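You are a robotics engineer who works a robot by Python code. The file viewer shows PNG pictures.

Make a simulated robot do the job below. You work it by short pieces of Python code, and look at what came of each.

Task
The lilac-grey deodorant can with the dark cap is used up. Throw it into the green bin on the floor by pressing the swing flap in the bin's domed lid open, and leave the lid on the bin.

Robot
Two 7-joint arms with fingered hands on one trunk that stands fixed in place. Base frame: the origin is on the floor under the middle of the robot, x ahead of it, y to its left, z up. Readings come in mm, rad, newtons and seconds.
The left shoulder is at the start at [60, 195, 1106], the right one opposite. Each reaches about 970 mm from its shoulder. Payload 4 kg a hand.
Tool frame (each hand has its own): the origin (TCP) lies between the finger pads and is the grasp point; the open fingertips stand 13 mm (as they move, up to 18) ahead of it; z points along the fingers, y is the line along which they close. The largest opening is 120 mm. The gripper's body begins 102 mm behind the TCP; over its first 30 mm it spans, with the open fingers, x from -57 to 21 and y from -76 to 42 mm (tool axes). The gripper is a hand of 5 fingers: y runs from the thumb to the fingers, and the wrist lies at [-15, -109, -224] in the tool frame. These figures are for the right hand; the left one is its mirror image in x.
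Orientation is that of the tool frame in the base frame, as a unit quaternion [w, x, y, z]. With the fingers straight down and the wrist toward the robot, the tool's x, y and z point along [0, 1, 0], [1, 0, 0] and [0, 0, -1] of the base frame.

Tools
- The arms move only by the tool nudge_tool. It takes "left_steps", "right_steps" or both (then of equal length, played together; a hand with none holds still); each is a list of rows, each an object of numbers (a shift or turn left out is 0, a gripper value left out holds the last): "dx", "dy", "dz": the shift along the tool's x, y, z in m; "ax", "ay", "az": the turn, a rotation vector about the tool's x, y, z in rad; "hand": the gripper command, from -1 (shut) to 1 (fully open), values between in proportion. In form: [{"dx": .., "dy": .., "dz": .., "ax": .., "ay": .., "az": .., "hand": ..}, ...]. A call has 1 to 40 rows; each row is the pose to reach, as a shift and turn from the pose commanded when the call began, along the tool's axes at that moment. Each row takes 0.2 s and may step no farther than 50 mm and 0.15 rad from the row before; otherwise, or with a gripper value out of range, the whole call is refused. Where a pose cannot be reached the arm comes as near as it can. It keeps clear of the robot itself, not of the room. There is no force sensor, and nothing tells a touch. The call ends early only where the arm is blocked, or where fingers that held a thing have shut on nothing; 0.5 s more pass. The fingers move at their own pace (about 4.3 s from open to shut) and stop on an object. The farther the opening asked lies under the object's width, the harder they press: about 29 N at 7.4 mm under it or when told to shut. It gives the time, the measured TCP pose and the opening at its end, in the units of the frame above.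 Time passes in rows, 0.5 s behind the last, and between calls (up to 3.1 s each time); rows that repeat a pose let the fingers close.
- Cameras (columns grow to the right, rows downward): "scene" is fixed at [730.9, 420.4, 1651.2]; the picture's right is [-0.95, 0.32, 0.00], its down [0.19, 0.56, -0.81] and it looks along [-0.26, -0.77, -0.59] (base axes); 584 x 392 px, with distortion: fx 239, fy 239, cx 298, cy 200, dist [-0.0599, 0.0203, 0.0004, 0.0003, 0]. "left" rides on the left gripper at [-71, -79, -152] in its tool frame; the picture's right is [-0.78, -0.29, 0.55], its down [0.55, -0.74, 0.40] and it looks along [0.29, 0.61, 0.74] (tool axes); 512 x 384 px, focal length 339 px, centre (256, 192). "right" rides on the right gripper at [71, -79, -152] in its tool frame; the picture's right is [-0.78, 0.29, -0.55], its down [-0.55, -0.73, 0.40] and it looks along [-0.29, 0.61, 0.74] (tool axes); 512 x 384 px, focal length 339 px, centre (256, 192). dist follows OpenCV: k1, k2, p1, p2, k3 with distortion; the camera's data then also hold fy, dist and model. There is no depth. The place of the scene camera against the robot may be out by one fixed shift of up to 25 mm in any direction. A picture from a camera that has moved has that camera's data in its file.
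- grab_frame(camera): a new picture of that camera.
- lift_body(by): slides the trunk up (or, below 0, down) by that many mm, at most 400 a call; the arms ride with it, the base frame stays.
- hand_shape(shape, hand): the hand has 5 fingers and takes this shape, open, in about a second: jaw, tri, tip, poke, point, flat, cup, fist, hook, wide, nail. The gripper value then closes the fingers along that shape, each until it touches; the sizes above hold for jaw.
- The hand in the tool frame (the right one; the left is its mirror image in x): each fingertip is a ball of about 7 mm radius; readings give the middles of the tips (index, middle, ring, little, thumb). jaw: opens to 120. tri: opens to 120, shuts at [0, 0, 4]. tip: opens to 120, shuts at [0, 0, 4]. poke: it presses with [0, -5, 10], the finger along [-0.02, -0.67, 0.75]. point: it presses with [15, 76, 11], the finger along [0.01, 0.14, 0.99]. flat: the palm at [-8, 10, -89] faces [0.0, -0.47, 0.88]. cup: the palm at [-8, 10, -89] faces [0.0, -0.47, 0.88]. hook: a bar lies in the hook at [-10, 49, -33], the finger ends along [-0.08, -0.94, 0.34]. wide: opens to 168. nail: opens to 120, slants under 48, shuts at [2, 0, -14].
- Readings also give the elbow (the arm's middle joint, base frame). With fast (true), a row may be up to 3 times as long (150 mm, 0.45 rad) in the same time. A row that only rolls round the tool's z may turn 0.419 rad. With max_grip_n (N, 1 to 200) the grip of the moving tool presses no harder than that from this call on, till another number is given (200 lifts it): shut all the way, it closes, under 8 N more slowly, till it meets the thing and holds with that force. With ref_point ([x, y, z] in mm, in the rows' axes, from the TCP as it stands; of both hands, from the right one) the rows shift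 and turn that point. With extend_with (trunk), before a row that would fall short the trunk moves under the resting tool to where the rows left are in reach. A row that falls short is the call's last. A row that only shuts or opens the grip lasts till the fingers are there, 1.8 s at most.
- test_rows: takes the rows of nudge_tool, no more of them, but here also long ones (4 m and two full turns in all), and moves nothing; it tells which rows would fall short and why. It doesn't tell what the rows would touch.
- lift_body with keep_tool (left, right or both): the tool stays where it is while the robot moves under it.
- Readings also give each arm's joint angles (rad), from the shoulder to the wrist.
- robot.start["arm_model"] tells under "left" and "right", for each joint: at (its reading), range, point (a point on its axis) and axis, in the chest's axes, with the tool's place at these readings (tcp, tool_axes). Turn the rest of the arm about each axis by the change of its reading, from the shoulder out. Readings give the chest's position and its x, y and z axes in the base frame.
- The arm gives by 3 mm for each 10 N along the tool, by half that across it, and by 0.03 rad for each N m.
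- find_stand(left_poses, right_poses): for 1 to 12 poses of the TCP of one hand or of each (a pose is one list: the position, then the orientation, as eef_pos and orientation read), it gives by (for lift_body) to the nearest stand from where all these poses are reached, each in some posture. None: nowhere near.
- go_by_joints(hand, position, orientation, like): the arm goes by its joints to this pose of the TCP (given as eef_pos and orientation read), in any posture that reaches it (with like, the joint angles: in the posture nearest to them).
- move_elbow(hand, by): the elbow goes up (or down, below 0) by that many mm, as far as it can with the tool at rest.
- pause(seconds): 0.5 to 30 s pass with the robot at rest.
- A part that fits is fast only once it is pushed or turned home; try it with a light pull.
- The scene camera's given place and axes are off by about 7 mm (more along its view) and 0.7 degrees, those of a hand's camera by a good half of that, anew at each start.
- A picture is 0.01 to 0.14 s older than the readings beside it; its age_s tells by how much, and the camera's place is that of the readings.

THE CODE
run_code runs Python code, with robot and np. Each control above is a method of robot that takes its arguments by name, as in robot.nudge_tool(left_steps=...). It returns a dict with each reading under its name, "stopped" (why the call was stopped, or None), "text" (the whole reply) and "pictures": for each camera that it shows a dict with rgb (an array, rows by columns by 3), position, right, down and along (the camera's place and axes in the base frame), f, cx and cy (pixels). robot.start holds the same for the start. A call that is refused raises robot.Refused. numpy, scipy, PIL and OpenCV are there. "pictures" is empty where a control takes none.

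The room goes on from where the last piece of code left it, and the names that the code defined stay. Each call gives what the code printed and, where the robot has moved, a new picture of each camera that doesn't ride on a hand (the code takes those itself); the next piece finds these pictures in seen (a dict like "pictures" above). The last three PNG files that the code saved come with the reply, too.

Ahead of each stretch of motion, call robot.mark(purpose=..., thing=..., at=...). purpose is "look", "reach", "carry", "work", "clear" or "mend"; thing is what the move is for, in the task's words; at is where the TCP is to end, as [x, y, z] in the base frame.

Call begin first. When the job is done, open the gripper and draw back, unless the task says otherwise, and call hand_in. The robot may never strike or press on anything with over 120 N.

Request:
begin()

```text
The code runs in /workdir/runs/start0.
time: 0.0
left_eef_pos: [482.9, -67.9, 1382.8]
left_orientation: [0.001, 0.708, 0.707, 0.0]
left_opening: 119.7
left_shape: jaw
left_fingertips: [[-5.5, 67.1, 5.1], [11.6, 67.1, 4.6], [28.2, 67.9, 0.5], [42.1, 68.8, -17.9], [-0.4, -67.1, 2.3]]
left_joint angles: [-0.651, 0.34, 0.468, 1.309, -0.871, 1.508, 1.025]
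left_elbow: [169.1, 206.4, 1442.3]
right_eef_pos: [255.9, -322.7, 1435.9]
right_orientation: [0.0, 0.709, 0.706, 0.001]
right_opening: 119.9
right_shape: jaw
right_fingertips: [[5.9, 66.9, 5.3], [-10.8, 67.1, 5.0], [-27.9, 68.5, -0.6], [-42.8, 69.2, -17.9], [-0.3, -66.7, 1.5]]
right_joint angles: [-0.068, -0.581, 0.288, 1.546, -0.33, 1.614, 0.129]
right_elbow: [-104.3, -303.1, 1400.3]
trunk travel left (down, up): [-528.0, 62.0]
chest position: [-3.0, -4.1, 1108.0]
chest axes: [[1.0, -0.0005, 0.0036], [0.0004, 1.0, 0.0034], [-0.0036, -0.0034, 1.0]]
at 0 s; pictures: scene
```

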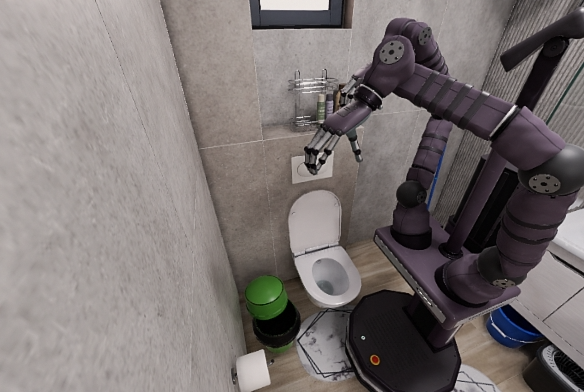

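```python
from PIL import Image
import json
print(robot.start.keys())
print(robot.start["arm_model"])
def save(p,name,sc=2):
    im=Image.fromarray(p['rgb']); im=im.resize((im.width*sc,im.height*sc),Image.LANCZOS); im.save(name)
P={}
for c in ['scene','left','right']:
    r=robot.grab_frame(camera=c)
    p=r['pictures'][c];P[c]=p
    print(c,{k:v for k,v in p.items() if k!='rgb'})
    save(p,c+'.png',3 if c=='scene' else 2)
```

```text
dict_keys(['stopped', 'text', 'time', 'left_eef_pos', 'left_orientation', 'left_opening', 'left_shape', 'left_fingertips', 'left_joint angles', 'left_elbow', 'right_eef_pos', 'right_orientation', 'right_opening', 'right_shape', 'right_fingertips', 'right_joint angles', 'right_elbow', 'trunk travel left (down, up)', 'chest position', 'chest axes', 'pictures', 'arm_model'])
{'left': {'at': [-0.65048, 0.34104, 0.46792, 1.30847, -0.87179, 1.50884, 1.02433], 'range': [[-2.25147, 2.25147], [-1.46608, 2.05949], [-2.56563, 2.56563], [0.03491, 2.56563], [-2.86234, 2.86234], [-2.00713, 2.00713], [-3.00197, 3.00197]], 'point': [[63.4, 140.9, -158.3], [64.0, 198.4, -2.4], [92.5, 212.8, 98.4], [173.9, 211.8, 334.2], [231.1, 129.4, 398.8], [384.4, -41.5, 495.5], [426.2, -41.8, 439.4]], 'axis': [[0.0034, 0.3461, 0.9382], [0.6046, 0.7466, -0.2776], [-0.2696, -0.1361, -0.9533], [0.8777, 0.3726, -0.3015], [-0.4526, 0.8513, -0.2655], [0.6855, 0.5226, 0.507], [-0.5973, 0.0053, 0.802]], 'slides': [False, False, False, False, False, False, False], 'tcp': [491.7, -57.9, 271.3], 'tool_axes': [[0.0004, 1.0, -0.0063], [1.0, -0.0005, -0.0057], [-0.0057, -0.0063, -1.0]]}, 'right': {'at': [-0.06772, -0.5805, 0.28833, 1.54566, -0.33022, 1.6146, 0.12863], 'range': [[-2.25147, 2.25147], [-1.46608, 2.05949], [-2.56563, 2.56563], [0.03491, 2.56563], [-2.86234, 2.86234], [-2.00713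, 2.00713], [-3.00197, 3.00197]], 'point': [[63.4, -134.4, -157.3], [64.0, -190.8, -1.0], [6.4, -224.6, 81.0], [-98.4, -298.0, 295.1], [-32.6, -295.3, 394.6], [159.0, -328.0, 550.5], [200.8, -328.3, 494.3]], 'axis': [[-0.0034, 0.3397, -0.9405], [-0.0665, 0.9384, 0.3391], [-0.5444, -0.319, 0.7758], [-0.3016, 0.9375, 0.1738], [0.7688, 0.1313, 0.6258], [-0.1024, 0.9913, -0.0821], [0.5969, -0.0048, -0.8023]], 'slides': [False, False, False, False, False, False, False], 'tcp': [266.2, -314.3, 326.1], 'tool_axes': [[0.0005, 1.0, -0.0056], [1.0, -0.0006, -0.0061], [-0.0061, -0.0055, -1.0]]}}
scene {'position': array([ 730.9,  420.4, 1651.2]), 'right': array([-0.9474,  0.3201,  0.    ]), 'down': array([ 0.1888,  0.5589, -0.8075]), 'along': array([-0.2585, -0.765 , -0.5899]), 'f': 239.0, 'cx': 298.0, 'cy': 200.0, 'fy': 239.0, 'dist': array([-0.0599,  0.0203,  0.0004,  0.0003,  0.    ]), 'model': 'radial', 'age_s': 0.016}
left {'position': array([ 403.1, -138.2, 1534.5]), 'right': array([-0.2909, -0.7827, -0.5502]), 'down': array([-0.733 ,  0.552 , -0.3976]), 'along': array([ 0.6149,  0.2877, -0.7343]), 'f': 339.4, 'cx': 256.0, 'cy': 192.0, 'age_s': 0.049}
right {'position': array([ 174.8, -252.5, 1588.3]), 'right': array([ 0.2887, -0.7854,  0.5477]), 'down': array([-0.7339, -0.5489, -0.4002]), 'along': array([ 0.6149, -0.2863, -0.7348]), 'f': 339.4, 'cx': 256.0, 'cy': 192.0, 'age_s': 0.046}
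at 5 s; pictures: scene.png, left.png, right.png
```

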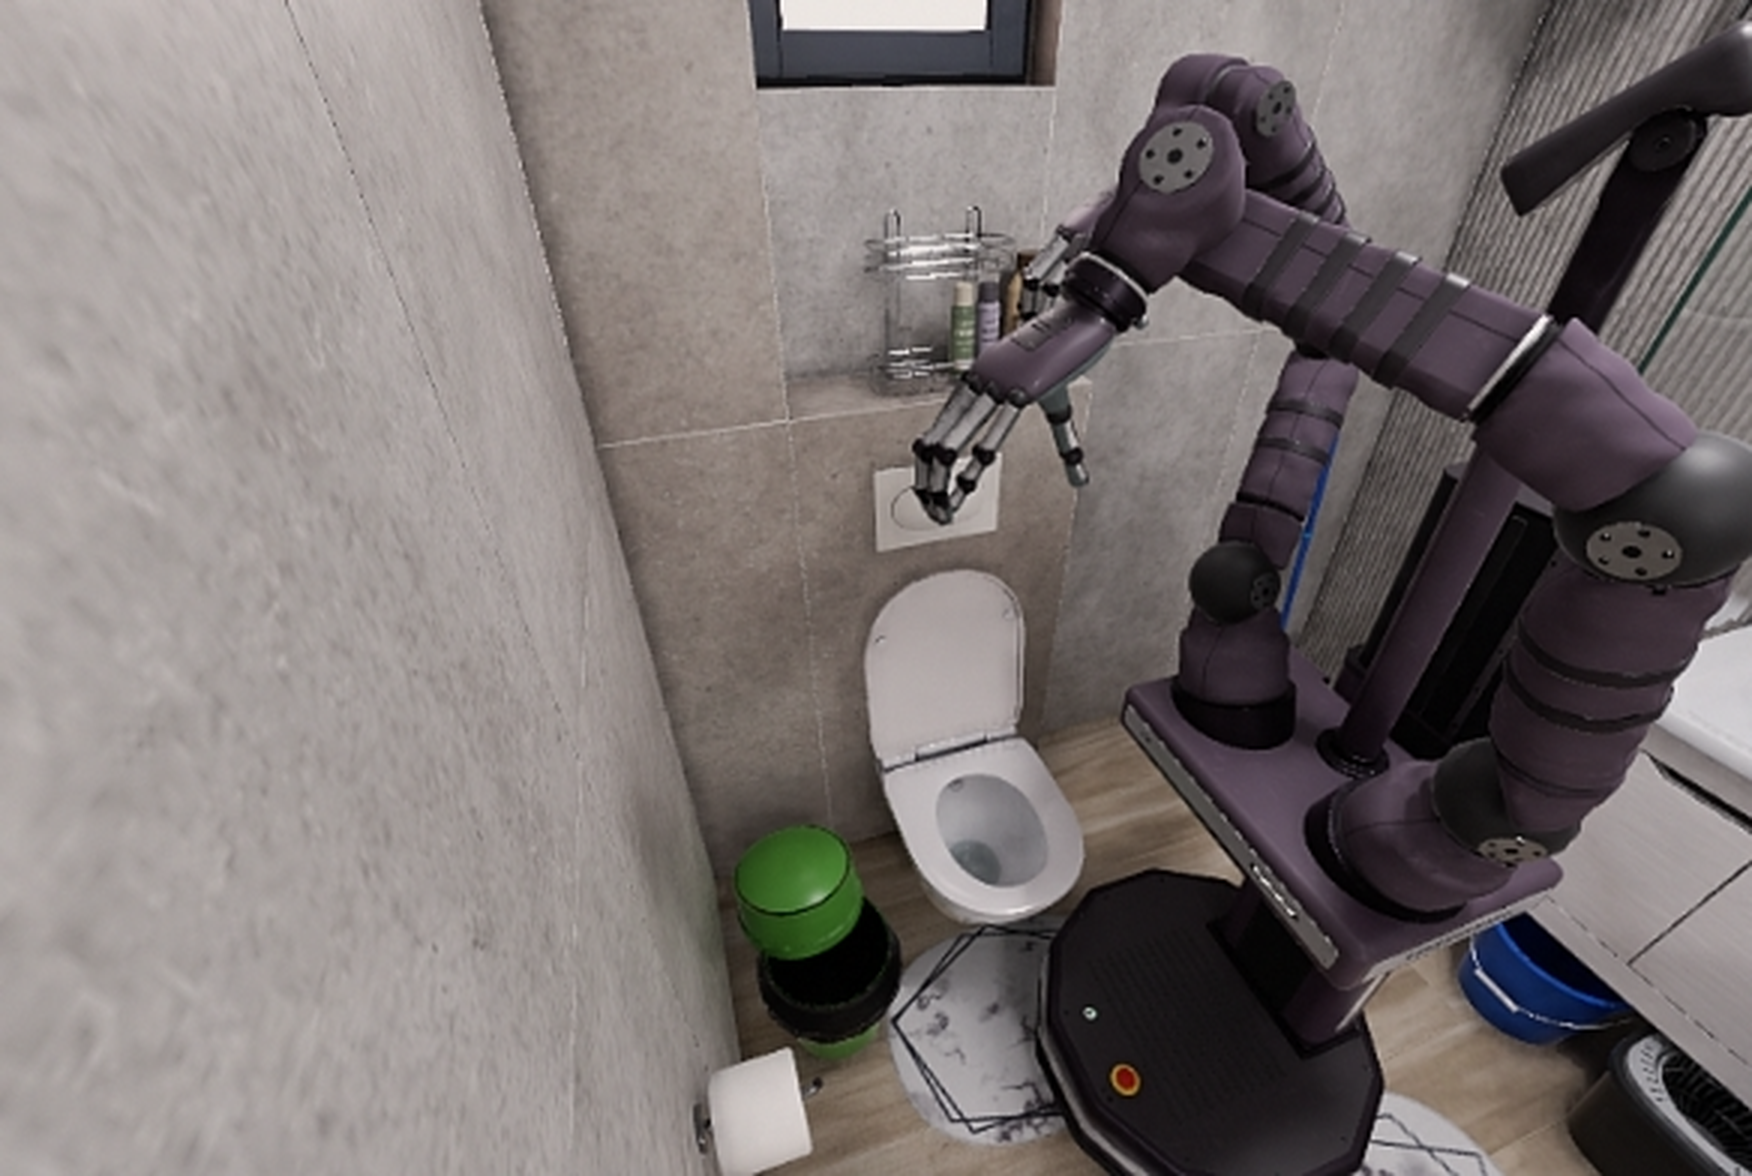

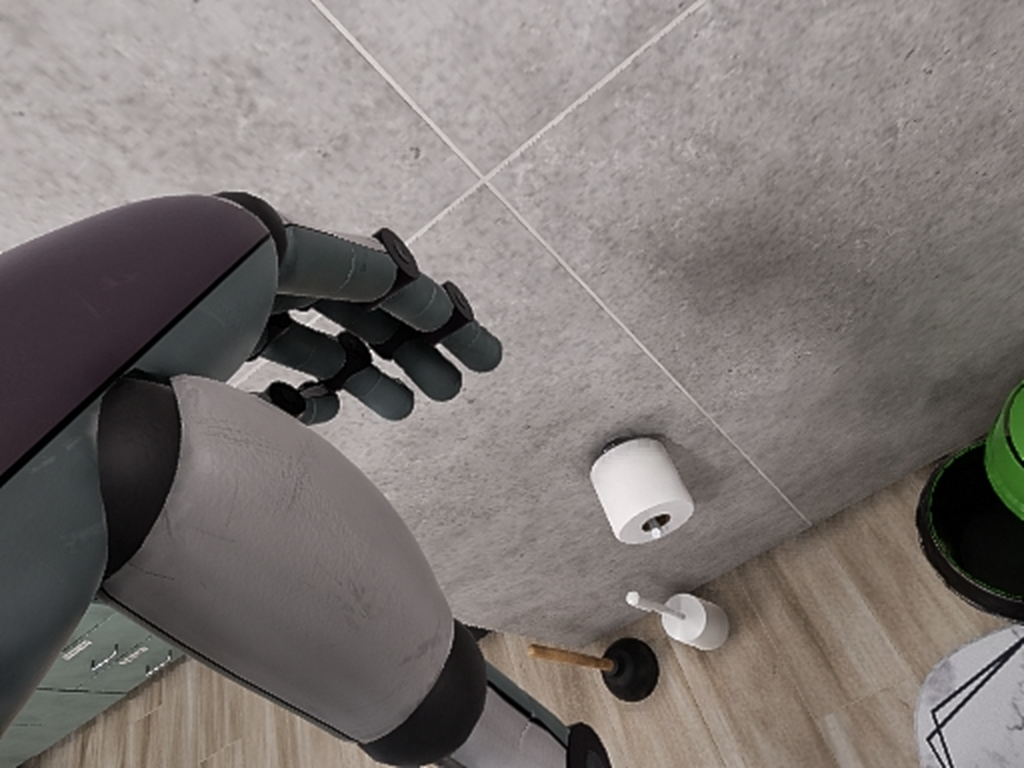

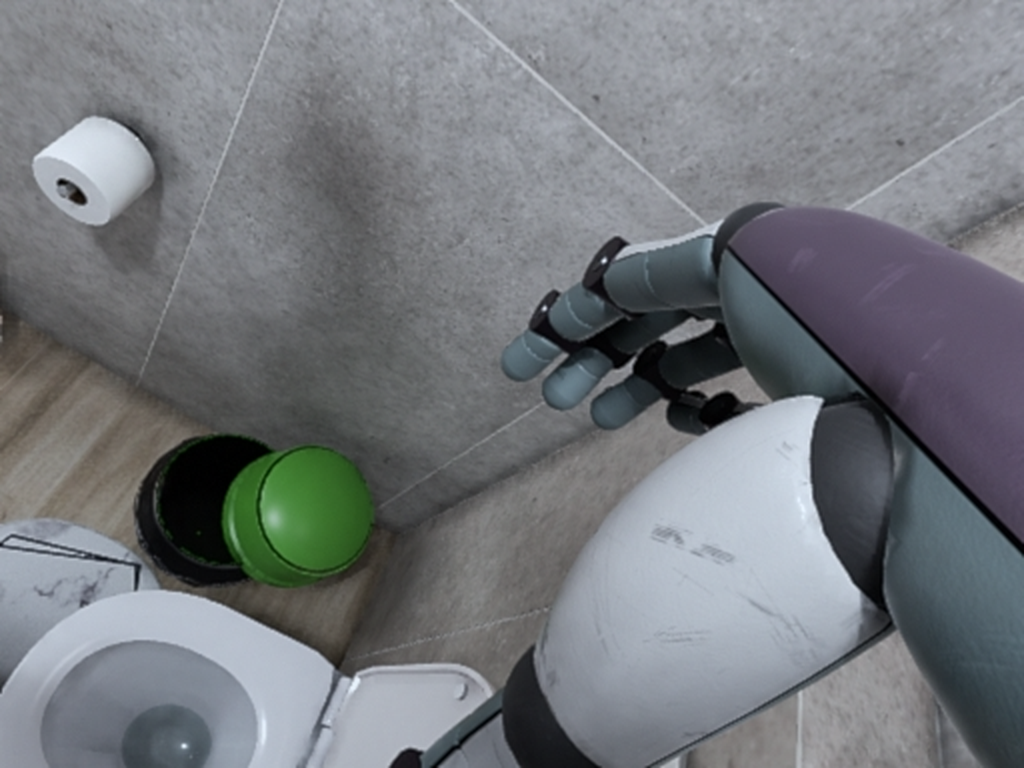

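```python
def crop(p,box,name,sc=8,gam=1.0):
    a=p['rgb']
    if gam!=1: a=(255*(a/255.)**gam).astype(np.uint8)
    im=Image.fromarray(a).crop(box); im=im.resize((im.width*sc,im.height*sc),Image.BICUBIC); im.save(name)
crop(P['scene'],(225,260,325,370),'a.png',9,0.6)
crop(P['right'],(50,195,210,315),'b.png',7,0.6)
crop(P['scene'],(275,55,375,145),'c.png',11)
```

```text
at 5 s; pictures: a.png, b.png, c.png
```

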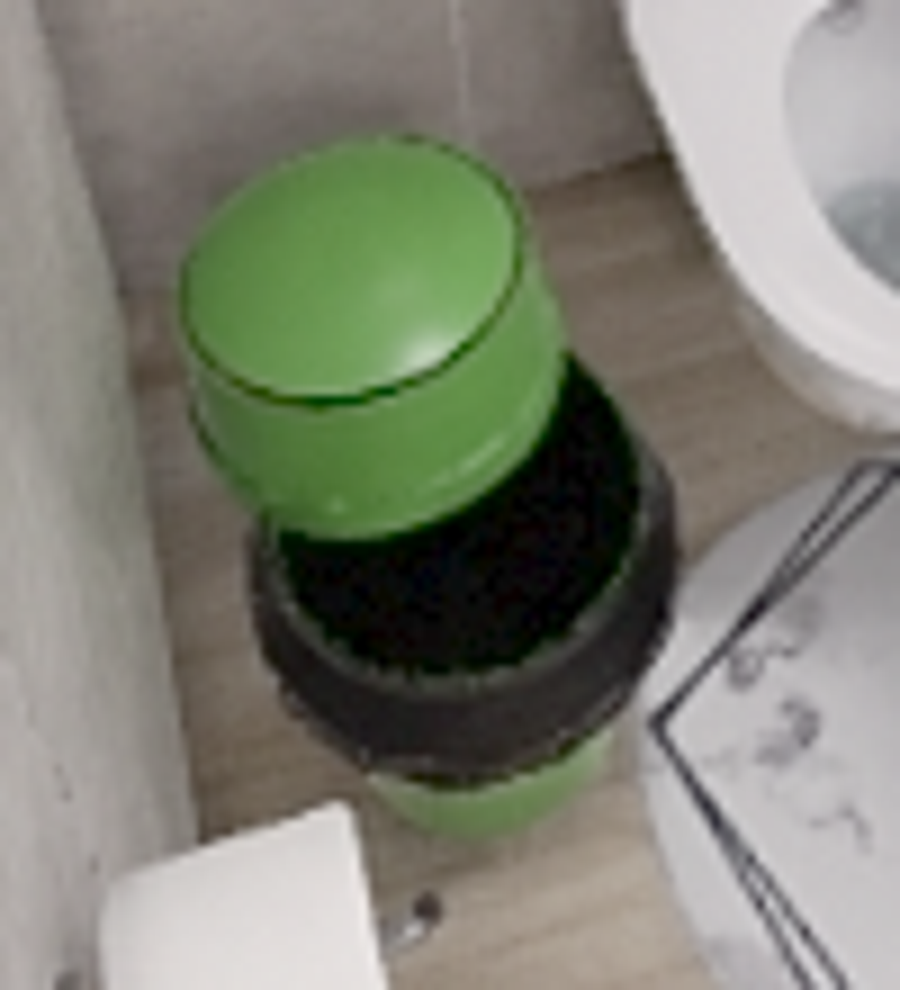

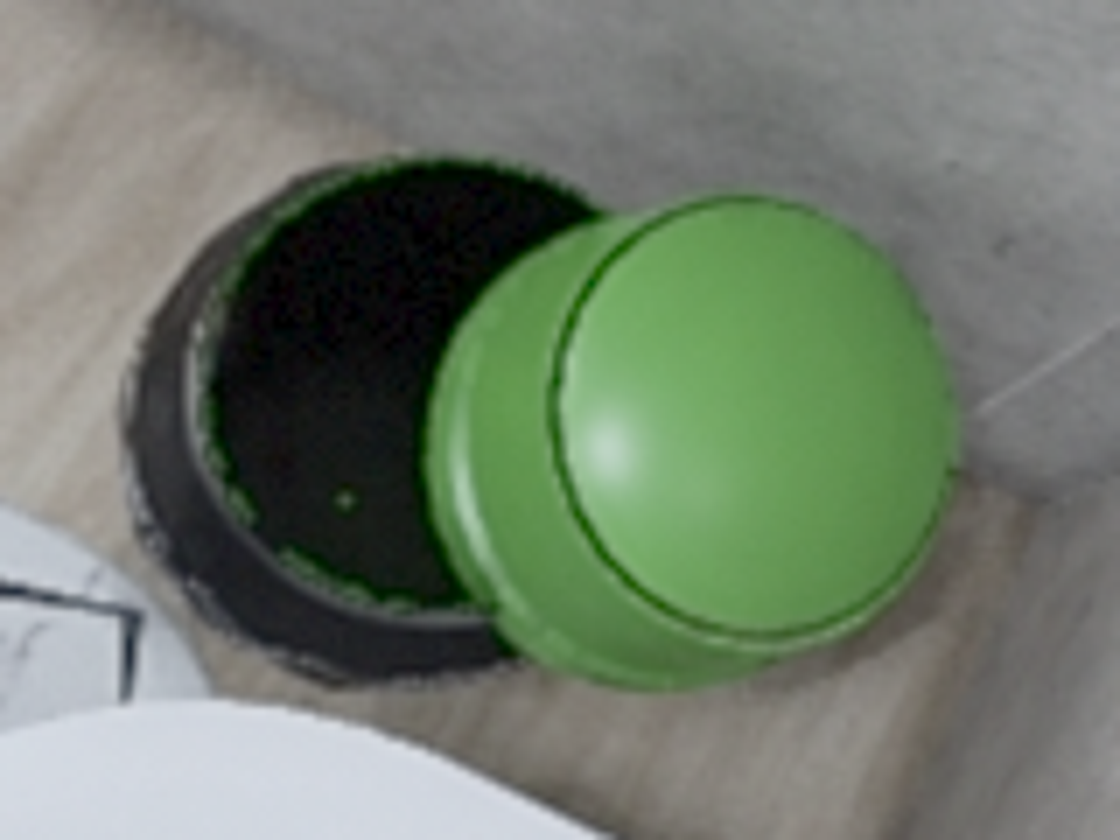

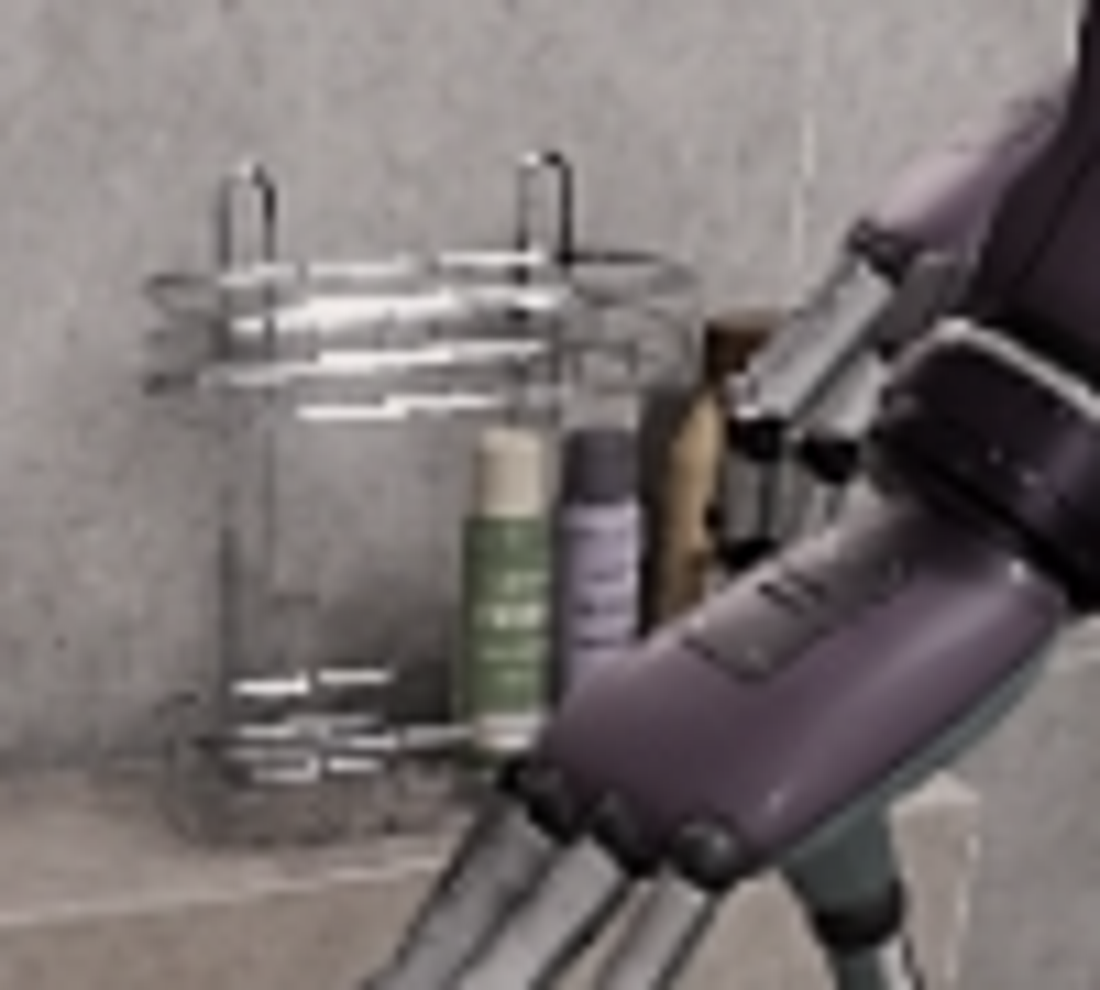

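```python
import cv2
from scipy.spatial.transform import Rotation as Rot
from scipy.optimize import least_squares
def ray(p,u,v):
    if 'dist' in p:
        K=np.array([[p['f'],0,p['cx']],[0,p['fy'],p['cy']],[0,0,1]])
        x,y=cv2.undistortPoints(np.array([[[u,v]]],float),K,np.array(p['dist']))[0,0]
    else: x,y=(u-p['cx'])/p['f'],(v-p['cy'])/p['f']
    d=x*p['right']+y*p['down']+p['along']; return np.array(p['position']),d/np.linalg.norm(d)
def proj(p,X):
    X=np.atleast_2d(X)-p['position']; z=X@p['along']; x=X@p['right']/z; y=X@p['down']/z
    if 'dist' in p:
        k1,k2,p1,p2,k3=p['dist']; r2=x*x+y*y; s=1+k1*r2+k2*r2**2+k3*r2**3
        x,y=x*s+2*p1*x*y+p2*(r2+2*x*x), y*s+p1*(r2+2*y*y)+2*p2*x*y
    return np.stack([p['f']*x+p['cx'],p['f']*y+p['cy']],1)
def tri(*rs):
    A=np.zeros((3,3));b=np.zeros(3)
    for o,d in rs:
        M=np.eye(3)-np.outer(d,d);A+=M;b+=M@o
    X=np.linalg.solve(A,b)
    return X.round(1),[round(float(np.linalg.norm(np.cross(X-o,d))),1) for o,d in rs]
def hit(r,ax,val):
    o,d=r; return (o+d*(val-o[ax])/d[ax]).round(1)
S,L,R=P['scene'],P['left'],P['right']
print('flap centre',tri(ray(S,225+352/9,260+268/9),ray(R,50+755/7,195+415/7)))
print('rim centre',tri(ray(S,225+455/9,260+510/9),ray(R,50+430/7,195+385/7)))
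print('roll',tri(ray(L,655/2,530/2),ray(R,66/2,189/2),ray(S,817/3,1085/3)))
print('corner floor',hit(ray(R,398/2,532/2),2,0),hit(ray(S,715/3,877/3),2,0))
print('floor wall',hit(ray(R,137/2,387/2),2,0),hit(ray(R,340/2,665/2),2,0),hit(ray(S,890/3,832/3),2,0),hit(ray(S,1110/3,715/3),2,0))
print('bin bottom',hit(ray(S,225+480/9,260+838/9),2,0))
```

```text
flap centre (array([ 665.1, -446. ,  370.5]), [11.5, 11.5])
rim centre (array([ 632.1, -305.4,  278.4]), [7.2, 7.2])
roll (array([725.9,  80.4, 737.7]), [19.1, 3.2, 17.6])
corner floor [ 881.  -728.8    0. ] [ 830.7 -723.7    0. ]
floor wall [865.9 -30.6   0. ] [ 538.4 -733.2    0. ] [ 359.7 -712.3    0. ] [-450.4 -904.2    0. ]
bin bottom [ 649.6 -208.5    0. ]
at 5 s; pictures: none, as the robot has not moved
```

```python
def avg(c,n=8):
    ps=[robot.grab_frame(camera=c)['pictures'][c] for _ in range(n)]
    p=dict(ps[-1]); p['rgb']=np.mean([q['rgb'] for q in ps],0).round().astype(np.uint8); return p
S,L,R=avg('scene'),avg('left'),avg('right')
crop(S,(225,260,325,370),'a.png',9,0.4)
crop(R,(50,195,210,315),'b.png',7,0.4)
crop(L,(420,170,512,330),'c.png',7,0.4)
```

```text
at 11 s; pictures: a.png, b.png, c.png
```

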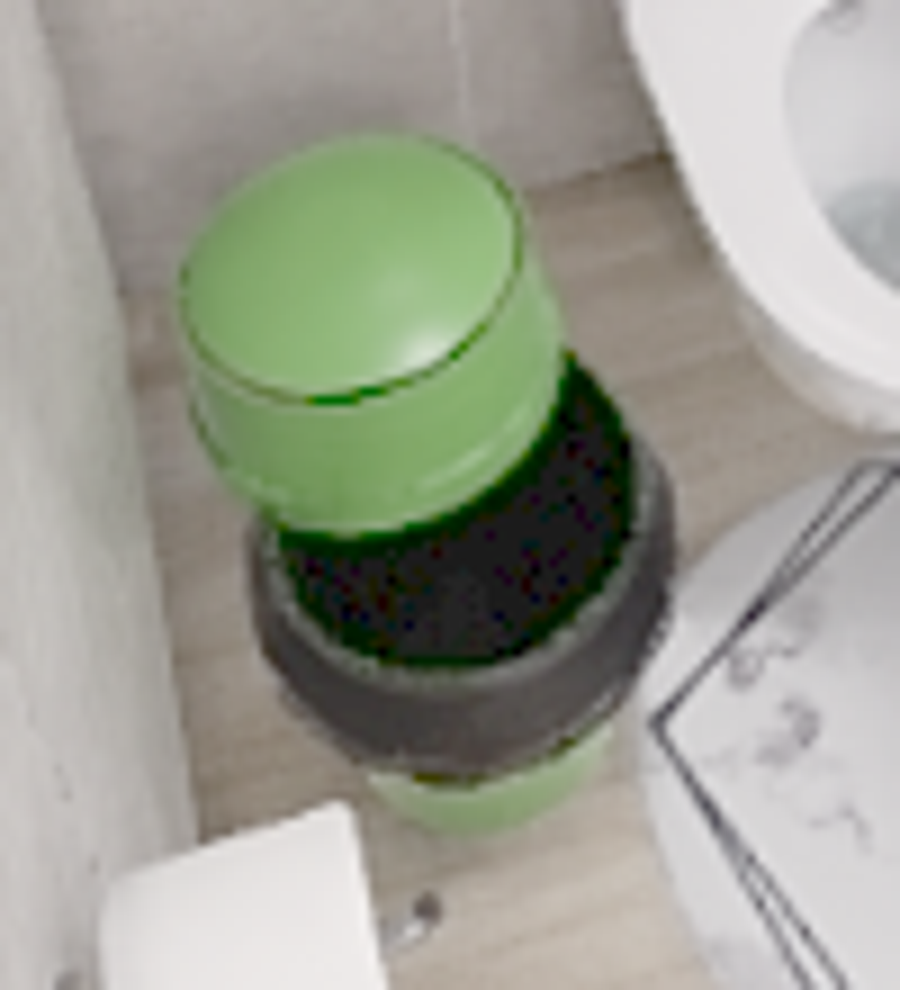

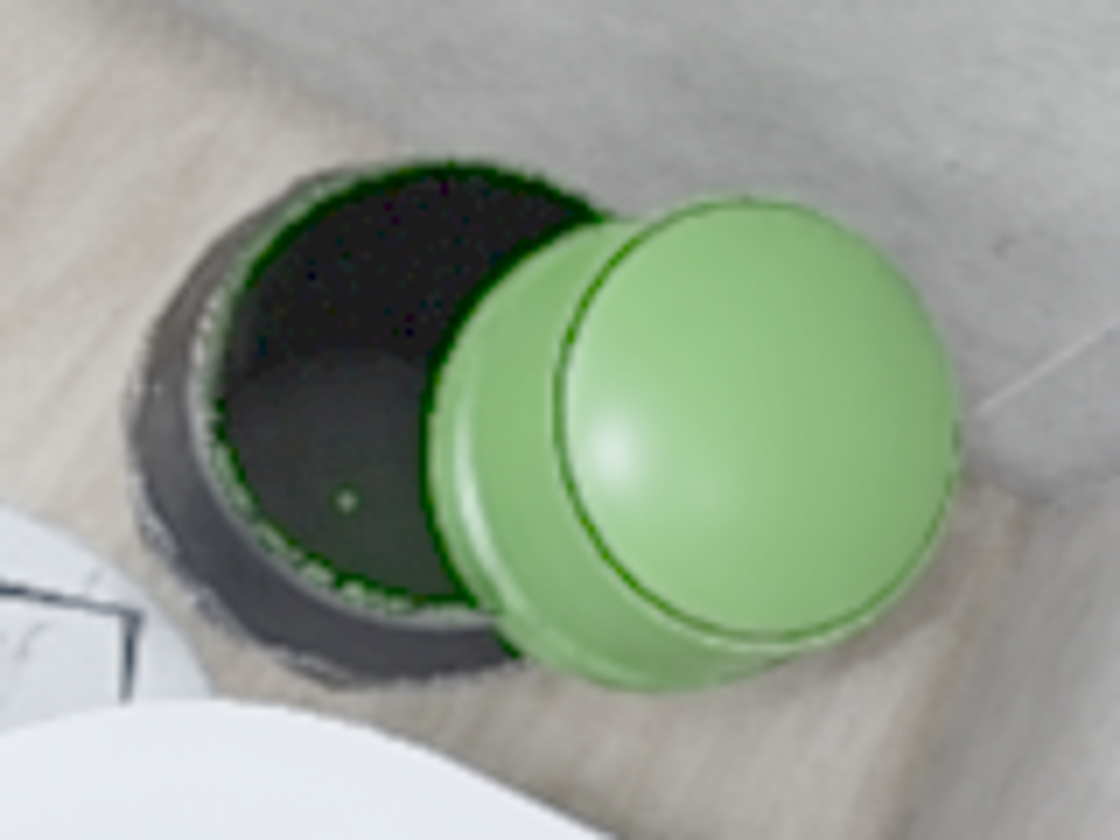

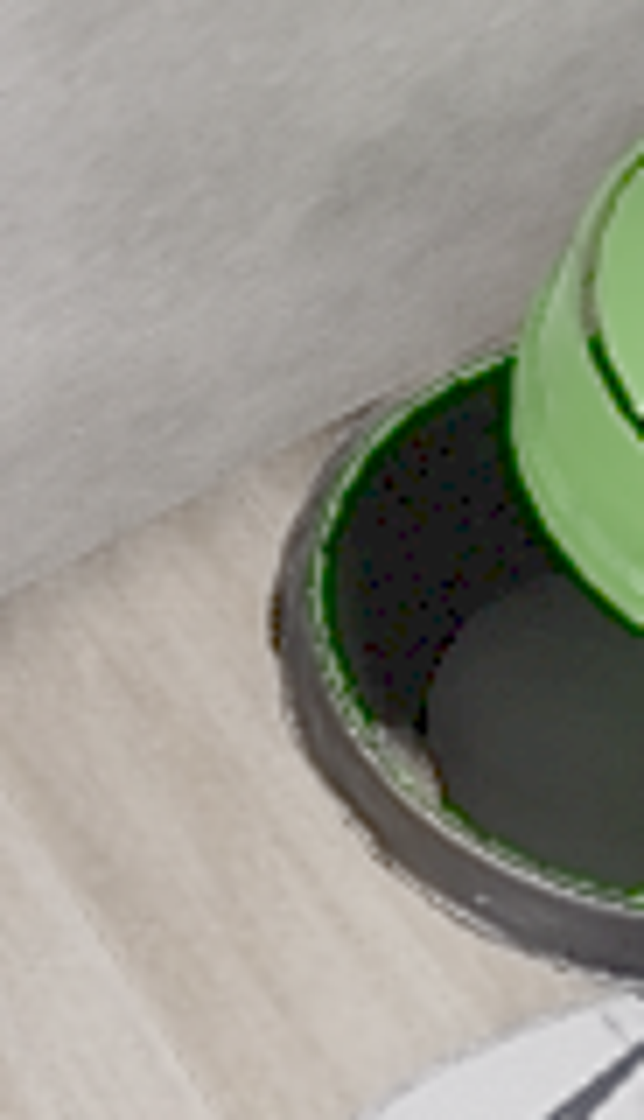

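```python
def cs(pts,box,sc): return [(box[0]+(u)/sc-0.5,box[1]+(v)/sc-0.5) for u,v in pts]
bs,br,bl=(225,260),(50,195),(420,170)
flap=[(S,cs([(182,290),(200,350),(250,388),(330,402),(400,388),(470,345),(510,290),(520,240),(500,185),(450,147),(400,135)],bs,9)),
(R,cs([(558,400),(575,320),(620,255),(680,212),(750,200),(810,215),(950,420),(945,500),(900,580),(830,622),(760,636),(680,618),(610,555),(570,475)],br,7))]
edge=[(S,cs([(195,420),(230,480),(290,530),(350,540),(430,522),(500,470),(550,410),(565,350)],bs,9)),
(R,cs([(600,222),(520,262),(460,330),(428,420),(432,510),(470,590),(530,655),(600,685),(680,690)],br,7)),
(L,cs([(515,370),(512,430),(530,500),(580,575),(640,630)],bl,7))]
rim=[(S,cs([(270,540),(300,610),(360,660),(440,678),(520,655),(590,600),(635,530),(640,470),(610,400)],bs,9)),
(R,cs([(590,205),(520,170),(450,158),(370,175),(290,225),(230,300),(205,390),(220,480),(280,560),(370,605),(460,612)],br,7)),
(L,cs([(500,355),(430,395),(360,470),(320,560),(330,660),(390,770),(470,840),(560,885),(640,900)],bl,7))]
def fitc(obs,x0,tilt=True):
    rs=[ray(p,u,v) for p,pts in obs for u,v in pts]
    def f(x):
        c=x[:3]; n=np.array([x[4],x[5],1.]) if tilt else np.array([0,0,1.]); n/=np.linalg.norm(n)
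        return [np.linalg.norm(o+d*((c-o)@n)/(d@n)-c)-x[3] for o,d in rs]
    r=least_squares(f,list(x0)+([0,0] if tilt else [])); return r.x.round(2),np.sqrt(np.mean(r.fun**2)).round(1)
for n,o,x0 in [('flap',flap,[665,-446,370,100]),('edge',edge,[665,-446,300,120]),('rim',rim,[632,-305,278,120])]:
    print(n,fitc(o,x0),fitc(o,x0,False))
```

```text
flap (array([ 6.6818e+02, -4.4912e+02,  3.8480e+02,  1.1197e+02, -5.0000e-02,
       -5.0000e-02]), np.float64(7.0)) (array([ 668.1 , -448.23,  386.62,  111.13]), np.float64(7.4))
edge (array([ 6.5781e+02, -4.2880e+02,  3.3128e+02,  1.3240e+02, -1.5000e-01,
        5.4000e-01]), np.float64(9.0)) (array([ 661.54, -432.44,  285.42,  126.7 ]), np.float64(10.1))
rim (array([ 6.3795e+02, -3.2376e+02,  3.2189e+02,  1.2466e+02, -1.2000e-01,
        3.6000e-01]), np.float64(10.5)) (array([ 642.23, -329.85,  301.21,  127.23]), np.float64(11.7))
at 11 s; pictures: none, as the robot has not moved
```

```python
np.set_printoptions(suppress=True,precision=3,linewidth=150)
def adj(p,d):
    q=dict(p); Rm=Rot.from_rotvec(d[3:6]).as_matrix()
    q['position']=np.array(p['position'])+d[:3]
    for k in('right','down','along'): q[k]=Rm@p[k]
    return q
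def circ(c,r,n,N=360):
    n=np.array(n,float);n/=np.linalg.norm(n);a=np.cross(n,[1,0,0]);a/=np.linalg.norm(a);b=np.cross(n,a)
    t=np.linspace(0,2*np.pi,N)[:,None]; return np.array(c)+r*(np.cos(t)*a+np.sin(t)*b)
def joint(tilt):
    def f(x):
        cam={id(S):adj(S,x[0:6]),id(R):adj(R,x[6:12]),id(L):adj(L,x[12:18])}
        res=list(x[0:3]/12)+list(x[3:6]/0.01)+list(x[6:9]/3)+list(x[9:12]/0.006)+list(x[12:15]/3)+list(x[15:18]/0.006)
        for i,obs in enumerate([flap,edge,rim]):
            y=x[18+6*i:24+6*i];c=y[:3];n=np.array([y[4],y[5],1.]);n/=np.linalg.norm(n)
            res+=list(y[4:6]/tilt)
            for p,pts in obs:
                for u,v in pts:
                    o,d=ray(cam[id(p)],u,v); res.append((np.linalg.norm(o+d*((c-o)@n)/(d@n)-c)-y[3])/3)
        return res
    x0=np.r_[np.zeros(18),668,-448,386,111,0,0,661,-432,285,127,0,0,642,-330,301,127,0,0]
    r=least_squares(f,x0,x_scale='jac'); print(r.cost); print(r.x.reshape(-1,6)); return r.x
xa=joint(1); xb=joint(0.001)
```

```text
16.205458503778793
[[   4.933   -8.669   12.497   -0.01    -0.004    0.005]
 [   0.925   -0.611    0.271   -0.005   -0.006   -0.003]
 [  -1.234    1.153   -1.052    0.007    0.007    0.001]
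 [ 673.562 -459.095  405.521  112.768    0.042   -0.161]
 [ 667.304 -438.457  311.982  128.103    0.047   -0.098]
 [ 642.06  -326.871  322.945  120.237   -0.018   -0.032]]
36.53599348441618
[[  -0.632   -7.605    8.711   -0.022   -0.001   -0.001]
 [   1.799   -0.379    0.369   -0.006   -0.007   -0.   ]
 [  -1.759    0.854   -0.913    0.005    0.009    0.   ]
 [ 661.695 -451.341  445.703  106.219   -0.      -0.   ]
 [ 656.628 -434.298  358.031  125.132    0.      -0.   ]
 [ 631.484 -324.418  361.174  117.283   -0.      -0.   ]]
at 11 s; pictures: none, as the robot has not moved
```

```python
Sa=adj(S,xa[:6]);Ra=adj(R,xa[6:12]);La=adj(L,xa[12:18])
print('corner floor',hit(ray(Ra,398/2,532/2),2,0),hit(ray(Sa,715/3,877/3),2,0),hit(ray(Ra,340/2,665/2),2,0),hit(ray(Sa,890/3,832/3),2,0),hit(ray(Sa,1110/3,715/3),2,0))
for yy in(-725,-740):
    print('ledge',hit(ray(Sa,790/3,418/3),1,yy),hit(ray(Sa,275+430/11,55+868/11),1,yy))
zl=hit(ray(Sa,790/3,418/3),1,-730)[2]
print('ledge back',hit(ray(Sa,275+20/11,55+770/11),2,zl),'rack foot',hit(ray(Sa,275+300/11,55+840/11),2,zl),'ledge right',hit(ray(Sa,275+975/11,55+800/11),2,zl))
for yy in(-760,-800,-850):
    print(yy,'can top',hit(ray(Sa,275+602/11,55+430/11),1,yy),'shoulder',hit(ray(Sa,275+602/11,55+500/11),1,yy),'green',hit(ray(Sa,275+510/11,55+430/11),1,yy),hit(ray(Sa,275+505/11,55+765/11),1,yy))
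crop(S,(275,55,375,145),'c.png',11)
print(robot.start['text'])
```

```text
corner floor [ 892.2 -741.2    0. ] [ 849.2 -766.5    0. ] [ 547.8 -744.1    0. ] [ 371.4 -755.8    0. ] [-448.2 -953.4    0. ]
ledge [ 543.3 -725.  1219.8] [ 271.5 -725.  1214.2]
ledge [ 540.7 -740.  1213.9] [ 265.4 -740.  1208.2]
ledge back [ 424.1 -922.9 1217.8] rack foot [ 321.  -772.8 1217.8] ledge right [ -23.6 -718.2 1217.8]
-760 can top [ 178.4 -760.  1400.9] shoulder [ 176.1 -760.  1369.6] green [ 224.6 -760.  1404. ] [ 219.4 -760.  1248. ]
-800 can top [ 159.3 -800.  1391.9] shoulder [ 157.  -800.  1359.5] green [ 207.1 -800.  1395.1] [ 201.7 -800.  1233.8]
-850 can top [ 135.6 -850.  1380.7] shoulder [ 133.2 -850.  1347. ] green [ 185.3 -850.  1384. ] [ 179.7 -850.  1216.1]
time: 0.0
left_eef_pos: [482.9, -67.9, 1382.8]
left_orientation: [0.001, 0.708, 0.707, 0.0]
left_opening: 119.7
left_shape: jaw
left_fingertips: [[-5.5, 67.1, 5.1], [11.6, 67.1, 4.6], [28.2, 67.9, 0.5], [42.1, 68.8, -17.9], [-0.4, -67.1, 2.3]]
left_joint angles: [-0.651, 0.34, 0.468, 1.309, -0.871, 1.508, 1.025]
left_elbow: [169.1, 206.4, 1442.3]
right_eef_pos: [255.9, -322.7, 1435.9]
right_orientation: [0.0, 0.709, 0.706, 0.001]
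right_opening: 119.9
right_shape: jaw
right_fingertips: [[5.9, 66.9, 5.3], [-10.8, 67.1, 5.0], [-27.9, 68.5, -0.6], [-42.8, 69.2, -17.9], [-0.3, -66.7, 1.5]]
right_joint angles: [-0.068, -0.581, 0.288, 1.546, -0.33, 1.614, 0.129]
right_elbow: [-104.3, -303.1, 1400.3]
trunk travel left (down, up): [-528.0, 62.0]
chest position: [-3.0, -4.1, 1108.0]
chest axes: [[1.0, -0.0005, 0.0036], [0.0004, 1.0, 0.0034], [-0.0036, -0.0034, 1.0]]
at 11 s; pictures: c.png
```

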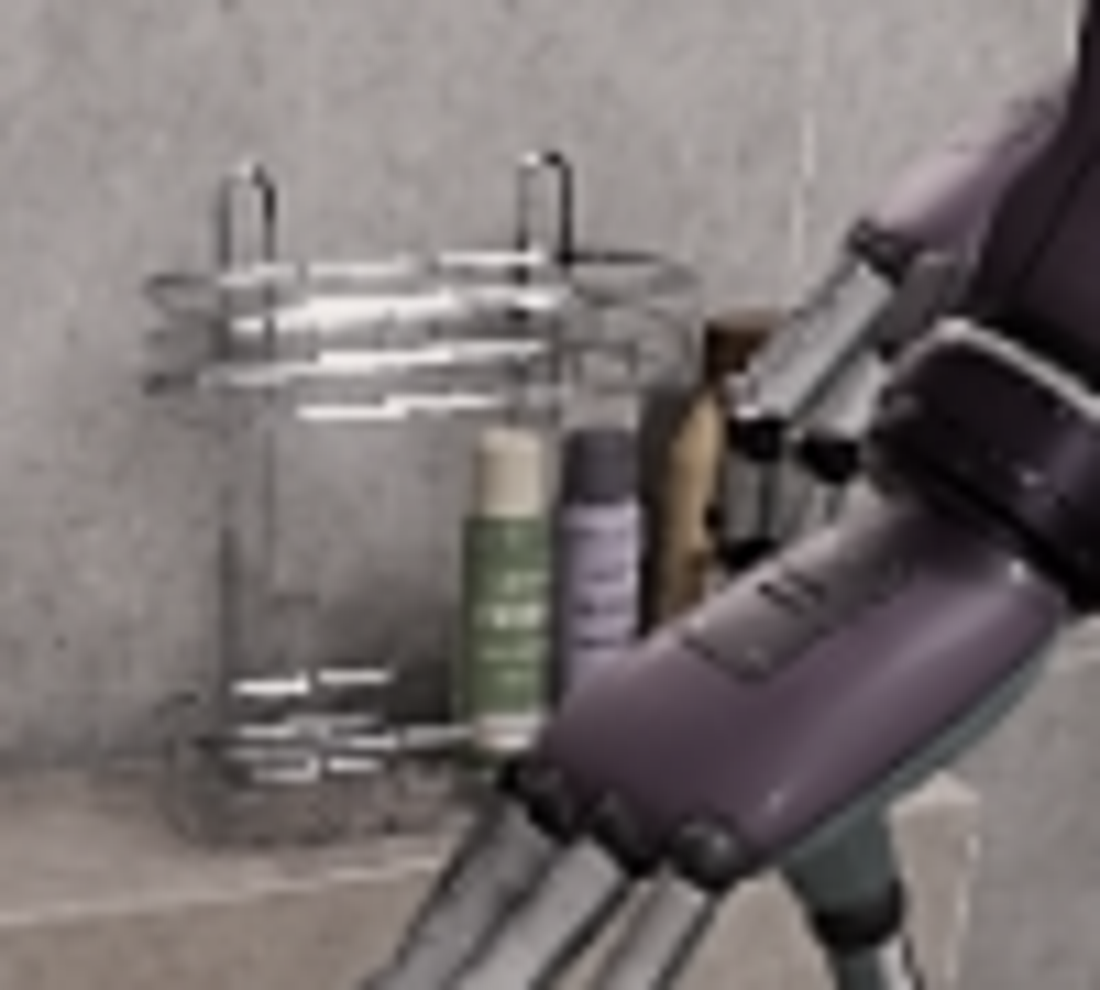

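```python
AM=robot.start['arm_model']
last=robot.start
def q2R(q): return Rot.from_quat([q[1],q[2],q[3],q[0]]).as_matrix()
def R2q(M): x,y,z,w=Rot.from_matrix(M).as_quat(); return [float(w),float(x),float(y),float(z)]
def fk(h,q,chest=None):
    m=AM[h]; C=np.array(last['chest axes']).T; c=np.array(last['chest position'] if chest is None else chest,float)
    Rm=np.eye(3);t=np.zeros(3);pts=[]
    for i in range(7):
        p=np.array(m['point'][i]);a=np.array(m['axis'][i]);pts.append(Rm@p+t)
        Ri=Rot.from_rotvec(a/np.linalg.norm(a)*(q[i]-m['at'][i])).as_matrix()
        t=t+Rm@(p-Ri@p);Rm=Rm@Ri
    return C@(Rm@np.array(m['tcp'])+t)+c, C@Rm@np.array(m['tool_axes']).T, np.array([C@p+c for p in pts])
def ik(h,p,M,q0,chest=None,w=0.02):
    rg=np.array(AM[h]['range']);q0=np.clip(q0,rg[:,0]+1e-3,rg[:,1]-1e-3)
    def f(q):
        a,B,_=fk(h,q,chest); return np.r_[(a-p)/100,Rot.from_matrix(B@M.T).as_rotvec()*3,w*(q-q0)]
    r=least_squares(f,q0,bounds=(rg[:,0],rg[:,1])); return r.x,np.linalg.norm(r.fun[:6])
def pose(h): return np.array(last[h+'_eef_pos'],float),q2R(last[h+'_orientation'])
def frame(x,z):
    z=np.array(z,float);z/=np.linalg.norm(z);x=np.array(x,float);x-=z*(x@z);x/=np.linalg.norm(x);return np.stack([x,np.cross(z,x),z],1)
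from scipy.spatial.transform import Slerp
def torows(p0,R0,ps,Rs,hands=None):
    rows=[]
    for i,(p,M) in enumerate(zip(ps,Rs)):
        d=R0.T@(np.array(p)-p0)/1000;a=Rot.from_matrix(R0.T@M).as_rotvec()
        r=dict(zip(['dx','dy','dz','ax','ay','az'],map(float,np.r_[d,a])))
        if hands is not None and hands[i] is not None: r['hand']=float(hands[i])
        rows.append(r)
    return rows
def line(p0,R0,p1,R1,n,ease=True):
    t=np.arange(1,n+1)/n
    if ease: t=0.5*t+0.5*(0.5-0.5*np.cos(np.pi*t))
    sl=Slerp([0,1],Rot.from_matrix([R0,R1])); return [p0+(np.array(p1)-p0)*s for s in t],list(sl(np.clip(t,0,1)).as_matrix())
p0,R0=pose('right')
print(fk('right',last['right_joint angles']))
for nm,M in [('up',frame([0,0,1],[0,-1,0])),('up2',frame([0,0,1],[0.3,-1,-0.2])),('down',frame([0,0,-1],[0,-1,0]))]:
    ps,Rs=line(p0,R0,[150,-560,1340],M,30)
    q=np.array(last['right_joint angles'])
    for p,Mm in zip(ps,Rs): q,e=ik('right',p,Mm,q)
    print(nm,q,e,'\n',fk('right',q)[2][3:])
    q,e=ik('right',np.array([150,-820,1340]),M,q);print(q,e,'\n',fk('right',q)[2][3:])
    print(robot.test_rows(right_steps=torows(p0,R0,ps+[[150,-820,1340]],Rs+[M]))['text'])
```

```text
(array([ 261.879, -319.63 , 1433.998]), array([[ 0.001,  1.   , -0.002],
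       [ 1.   , -0.001, -0.002],
       [-0.002, -0.002, -1.   ]]), array([[  60.913, -137.997,  950.471],
       [  60.927, -194.929, 1106.582],
       [   2.976, -228.987, 1188.226],
       [-102.735, -303.091, 1401.634],
       [ -37.305, -300.78 , 1501.39 ],
       [ 153.704, -334.143, 1657.88 ],
       [ 195.746, -334.25 , 1601.86 ]]))
up [ 1.984 -1.196  0.613  2.251  2.175 -0.727 -0.031] 1.814663412739243e-05 
 [[ 207.738   15.097 1351.145]
 [ 237.483  -95.409 1384.934]
 [ 258.552 -336.344 1324.995]
 [ 216.408 -392.284 1325.031]]
[ 2.251 -0.225  1.093  1.616  1.489 -1.092  0.295] 0.0008065262968912739 
 [[ 125.709 -288.683 1442.063]
 [ 177.073 -396.151 1449.191]
 [ 258.487 -596.273 1325.051]
 [ 216.359 -652.226 1325.075]]
every row is in reach
right fingertips at the last pose, as now bent (base frame): [[86.0, -826.0, 1345.0], [86.0, -826.0, 1328.0], [85.0, -821.0, 1311.0], [84.0, -803.0, 1296.0], [220.0, -822.0, 1339.0]]
up2 [ 2.242 -1.42   0.615  2.414  0.215  0.29   2.007] 1.917705010988115e-05 
 [[ 291.579   16.605 1272.473]
 [ 293.841  -96.448 1310.568]
 [ 190.018 -315.701 1367.404]
 [ 165.464 -380.442 1356.854]]
[ 2.251 -0.524  0.736  1.921 -1.141  0.345  3.002] 0.5632888328480881 
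 [[ 176.298 -208.194 1441.288]
 [ 189.277 -326.805 1441.92 ]
 [ 184.345 -575.762 1432.899]
 [ 160.948 -638.212 1411.494]]
right hand would fall short: row 31 (row 31: joint 1, 7 at its end (1 is at the shoulder); short by 193.0 mm and 0.0 rad; another posture of the arm reaches the last pose; with extend_with the robot looks for a place from which the rows are in reach)
right fingertips at the last pose, as now bent (base frame): [[91.0, -846.0, 1344.0], [90.0, -843.0, 1327.0], [87.0, -835.0, 1312.0], [80.0, -816.0, 1300.0], [218.0, -803.0, 1339.0]]
down [ 0.954 -1.188  0.078  2.566 -0.104 -0.087 -1.606] 0.0001815050512649695 
 [[-117.635  -10.774 1350.948]
 [ -51.681 -106.397 1378.24 ]
 [  41.393 -336.366 1354.992]
 [  83.576 -392.285 1354.988]]
[ 0.32  -0.599 -0.658  1.997 -0.434 -0.214 -1.703] 0.0004333073899350046 
 [[-111.496 -269.549 1406.984]
 [ -54.091 -373.912 1414.163]
 [  41.417 -596.317 1354.976]
 [  83.595 -652.24  1354.977]]
right hand would fall short: row 25, 26, 27, 28, 29, 30, 31 (row 25: joint 4 at its end (1 is at the shoulder); short by 11.0 mm and 0.07 rad; another posture of the arm reaches the last pose; with extend_with the robot looks for a place from which the rows are in reach)
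right fingertips at the last pose, as now bent (base frame): [[220.0, -825.0, 1333.0], [220.0, -825.0, 1350.0], [221.0, -820.0, 1367.0], [222.0, -802.0, 1382.0], [86.0, -823.0, 1339.0]]
at 15 s; pictures: scene
```

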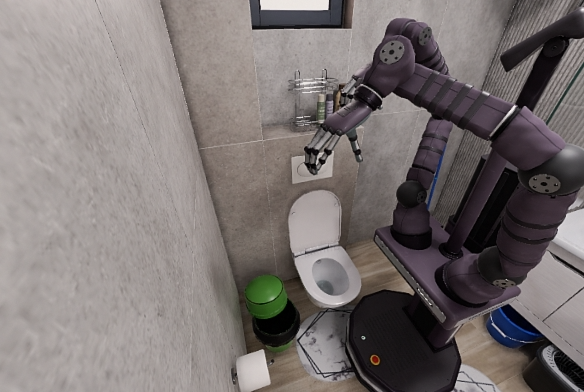

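```python
qs=np.array(last['right_joint angles'])
for nm,M in [('up',frame([0,0,1],[0,-1,0])),('up2',frame([0,0,1],[0.2,-1,-0.15]))]:
  for d in (220,):
    pg=np.array([150,-820,1340.]);pp=pg-M[:,2]*d
    q,e=ik('right',pp,M,np.array([0.,-0.6,-0.3,2.0,-0.4,0.4,1.5]))
    print(nm,pp,q,e,'\n',fk('right',q)[2][3:])
    for s in np.linspace(0,1,6): 
        a,B,pts=fk('right',qs+(q-qs)*s);print('  ',a,B[:,2],pts[3],pts[5])
    q2,e=ik('right',pg,M,q);print(q2,e,'\n',fk('right',q2)[2][3:])
```

```text
up [ 150. -600. 1340.] [ 2.251 -1.36   0.773  2.424 -0.579  0.451  3.002] 0.3871607932673969 
 [[ 294.589    2.462 1285.209]
 [ 303.401 -114.789 1305.51 ]
 [ 253.858 -352.677 1360.628]
 [ 213.393 -409.478 1354.173]]
   [ 261.879 -319.63  1433.998] [-0.002 -0.002 -1.   ] [-102.735 -303.091 1401.634] [ 153.704 -334.143 1657.88 ]
   [ 272.362 -358.607 1420.644] [ 0.218  0.108 -0.97 ] [-128.264 -203.762 1406.015] [ 140.177 -312.667 1626.691]
   [ 278.832 -413.551 1411.571] [ 0.478 -0.11  -0.872] [ -91.256  -88.546 1408.311] [ 160.948 -281.726 1586.973]
   [ 265.51  -477.527 1400.971] [ 0.518 -0.517 -0.681] [  10.062    3.901 1395.334] [ 207.519 -272.043 1529.236]
   [ 224.943 -537.194 1381.995] [ 0.323 -0.856 -0.405] [ 152.405   39.582 1355.81 ] [ 249.615 -299.168 1451.051]
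   [ 151.634 -579.599 1351.392] [ 0.03  -0.995 -0.095] [ 294.589    2.462 1285.209] [ 253.858 -352.677 1360.628]
[ 2.251 -0.504  0.844  1.803 -1.072  0.706  3.002] 1.1733882875615727 
 [[ 176.074 -213.246 1441.128]
 [ 204.765 -328.771 1449.424]
 [ 229.029 -576.689 1455.28 ]
 [ 191.887 -632.52  1435.061]]
up2 [ 107.314 -606.569 1372.015] [ 2.251 -1.231  0.554  2.458 -0.647  0.136  2.792] 0.0028198721814816042 
 [[ 278.606  -22.692 1326.635]
 [ 263.829 -139.261 1347.376]
 [ 169.9   -366.054 1390.085]
 [ 139.444 -428.586 1381.853]]
   [ 261.879 -319.63  1433.998] [-0.002 -0.002 -1.   ] [-102.735 -303.091 1401.634] [ 153.704 -334.143 1657.88 ]
   [ 284.99  -381.321 1415.237] [ 0.228  0.094 -0.969] [-121.618 -209.909 1409.872] [ 149.836 -333.556 1618.93 ]
   [ 281.455 -460.51  1404.54 ] [ 0.484 -0.123 -0.866] [ -84.381 -105.077 1416.954] [ 157.957 -327.14  1574.837]
   [ 244.751 -533.94  1399.317] [ 0.543 -0.501 -0.674] [  10.267  -21.587 1411.356] [ 173.576 -328.894 1521.505]
   [ 184.206 -584.168 1391.389] [ 0.408 -0.814 -0.414] [ 142.919   11.01  1382.896] [ 182.306 -344.295 1458.418]
   [ 107.327 -606.455 1372.119] [ 0.194 -0.97  -0.146] [ 278.606  -22.692 1326.635] [ 169.9   -366.054 1390.085]
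[ 2.251 -0.519  0.779  1.885 -1.107  0.472  3.002] 0.7006280357176818 
 [[ 176.761 -209.472 1441.075]
 [ 195.703 -327.253 1443.655]
 [ 201.198 -576.306 1438.362]
 [ 172.888 -636.736 1417.095]]
at 15 s; pictures: none, as the robot has not moved
```

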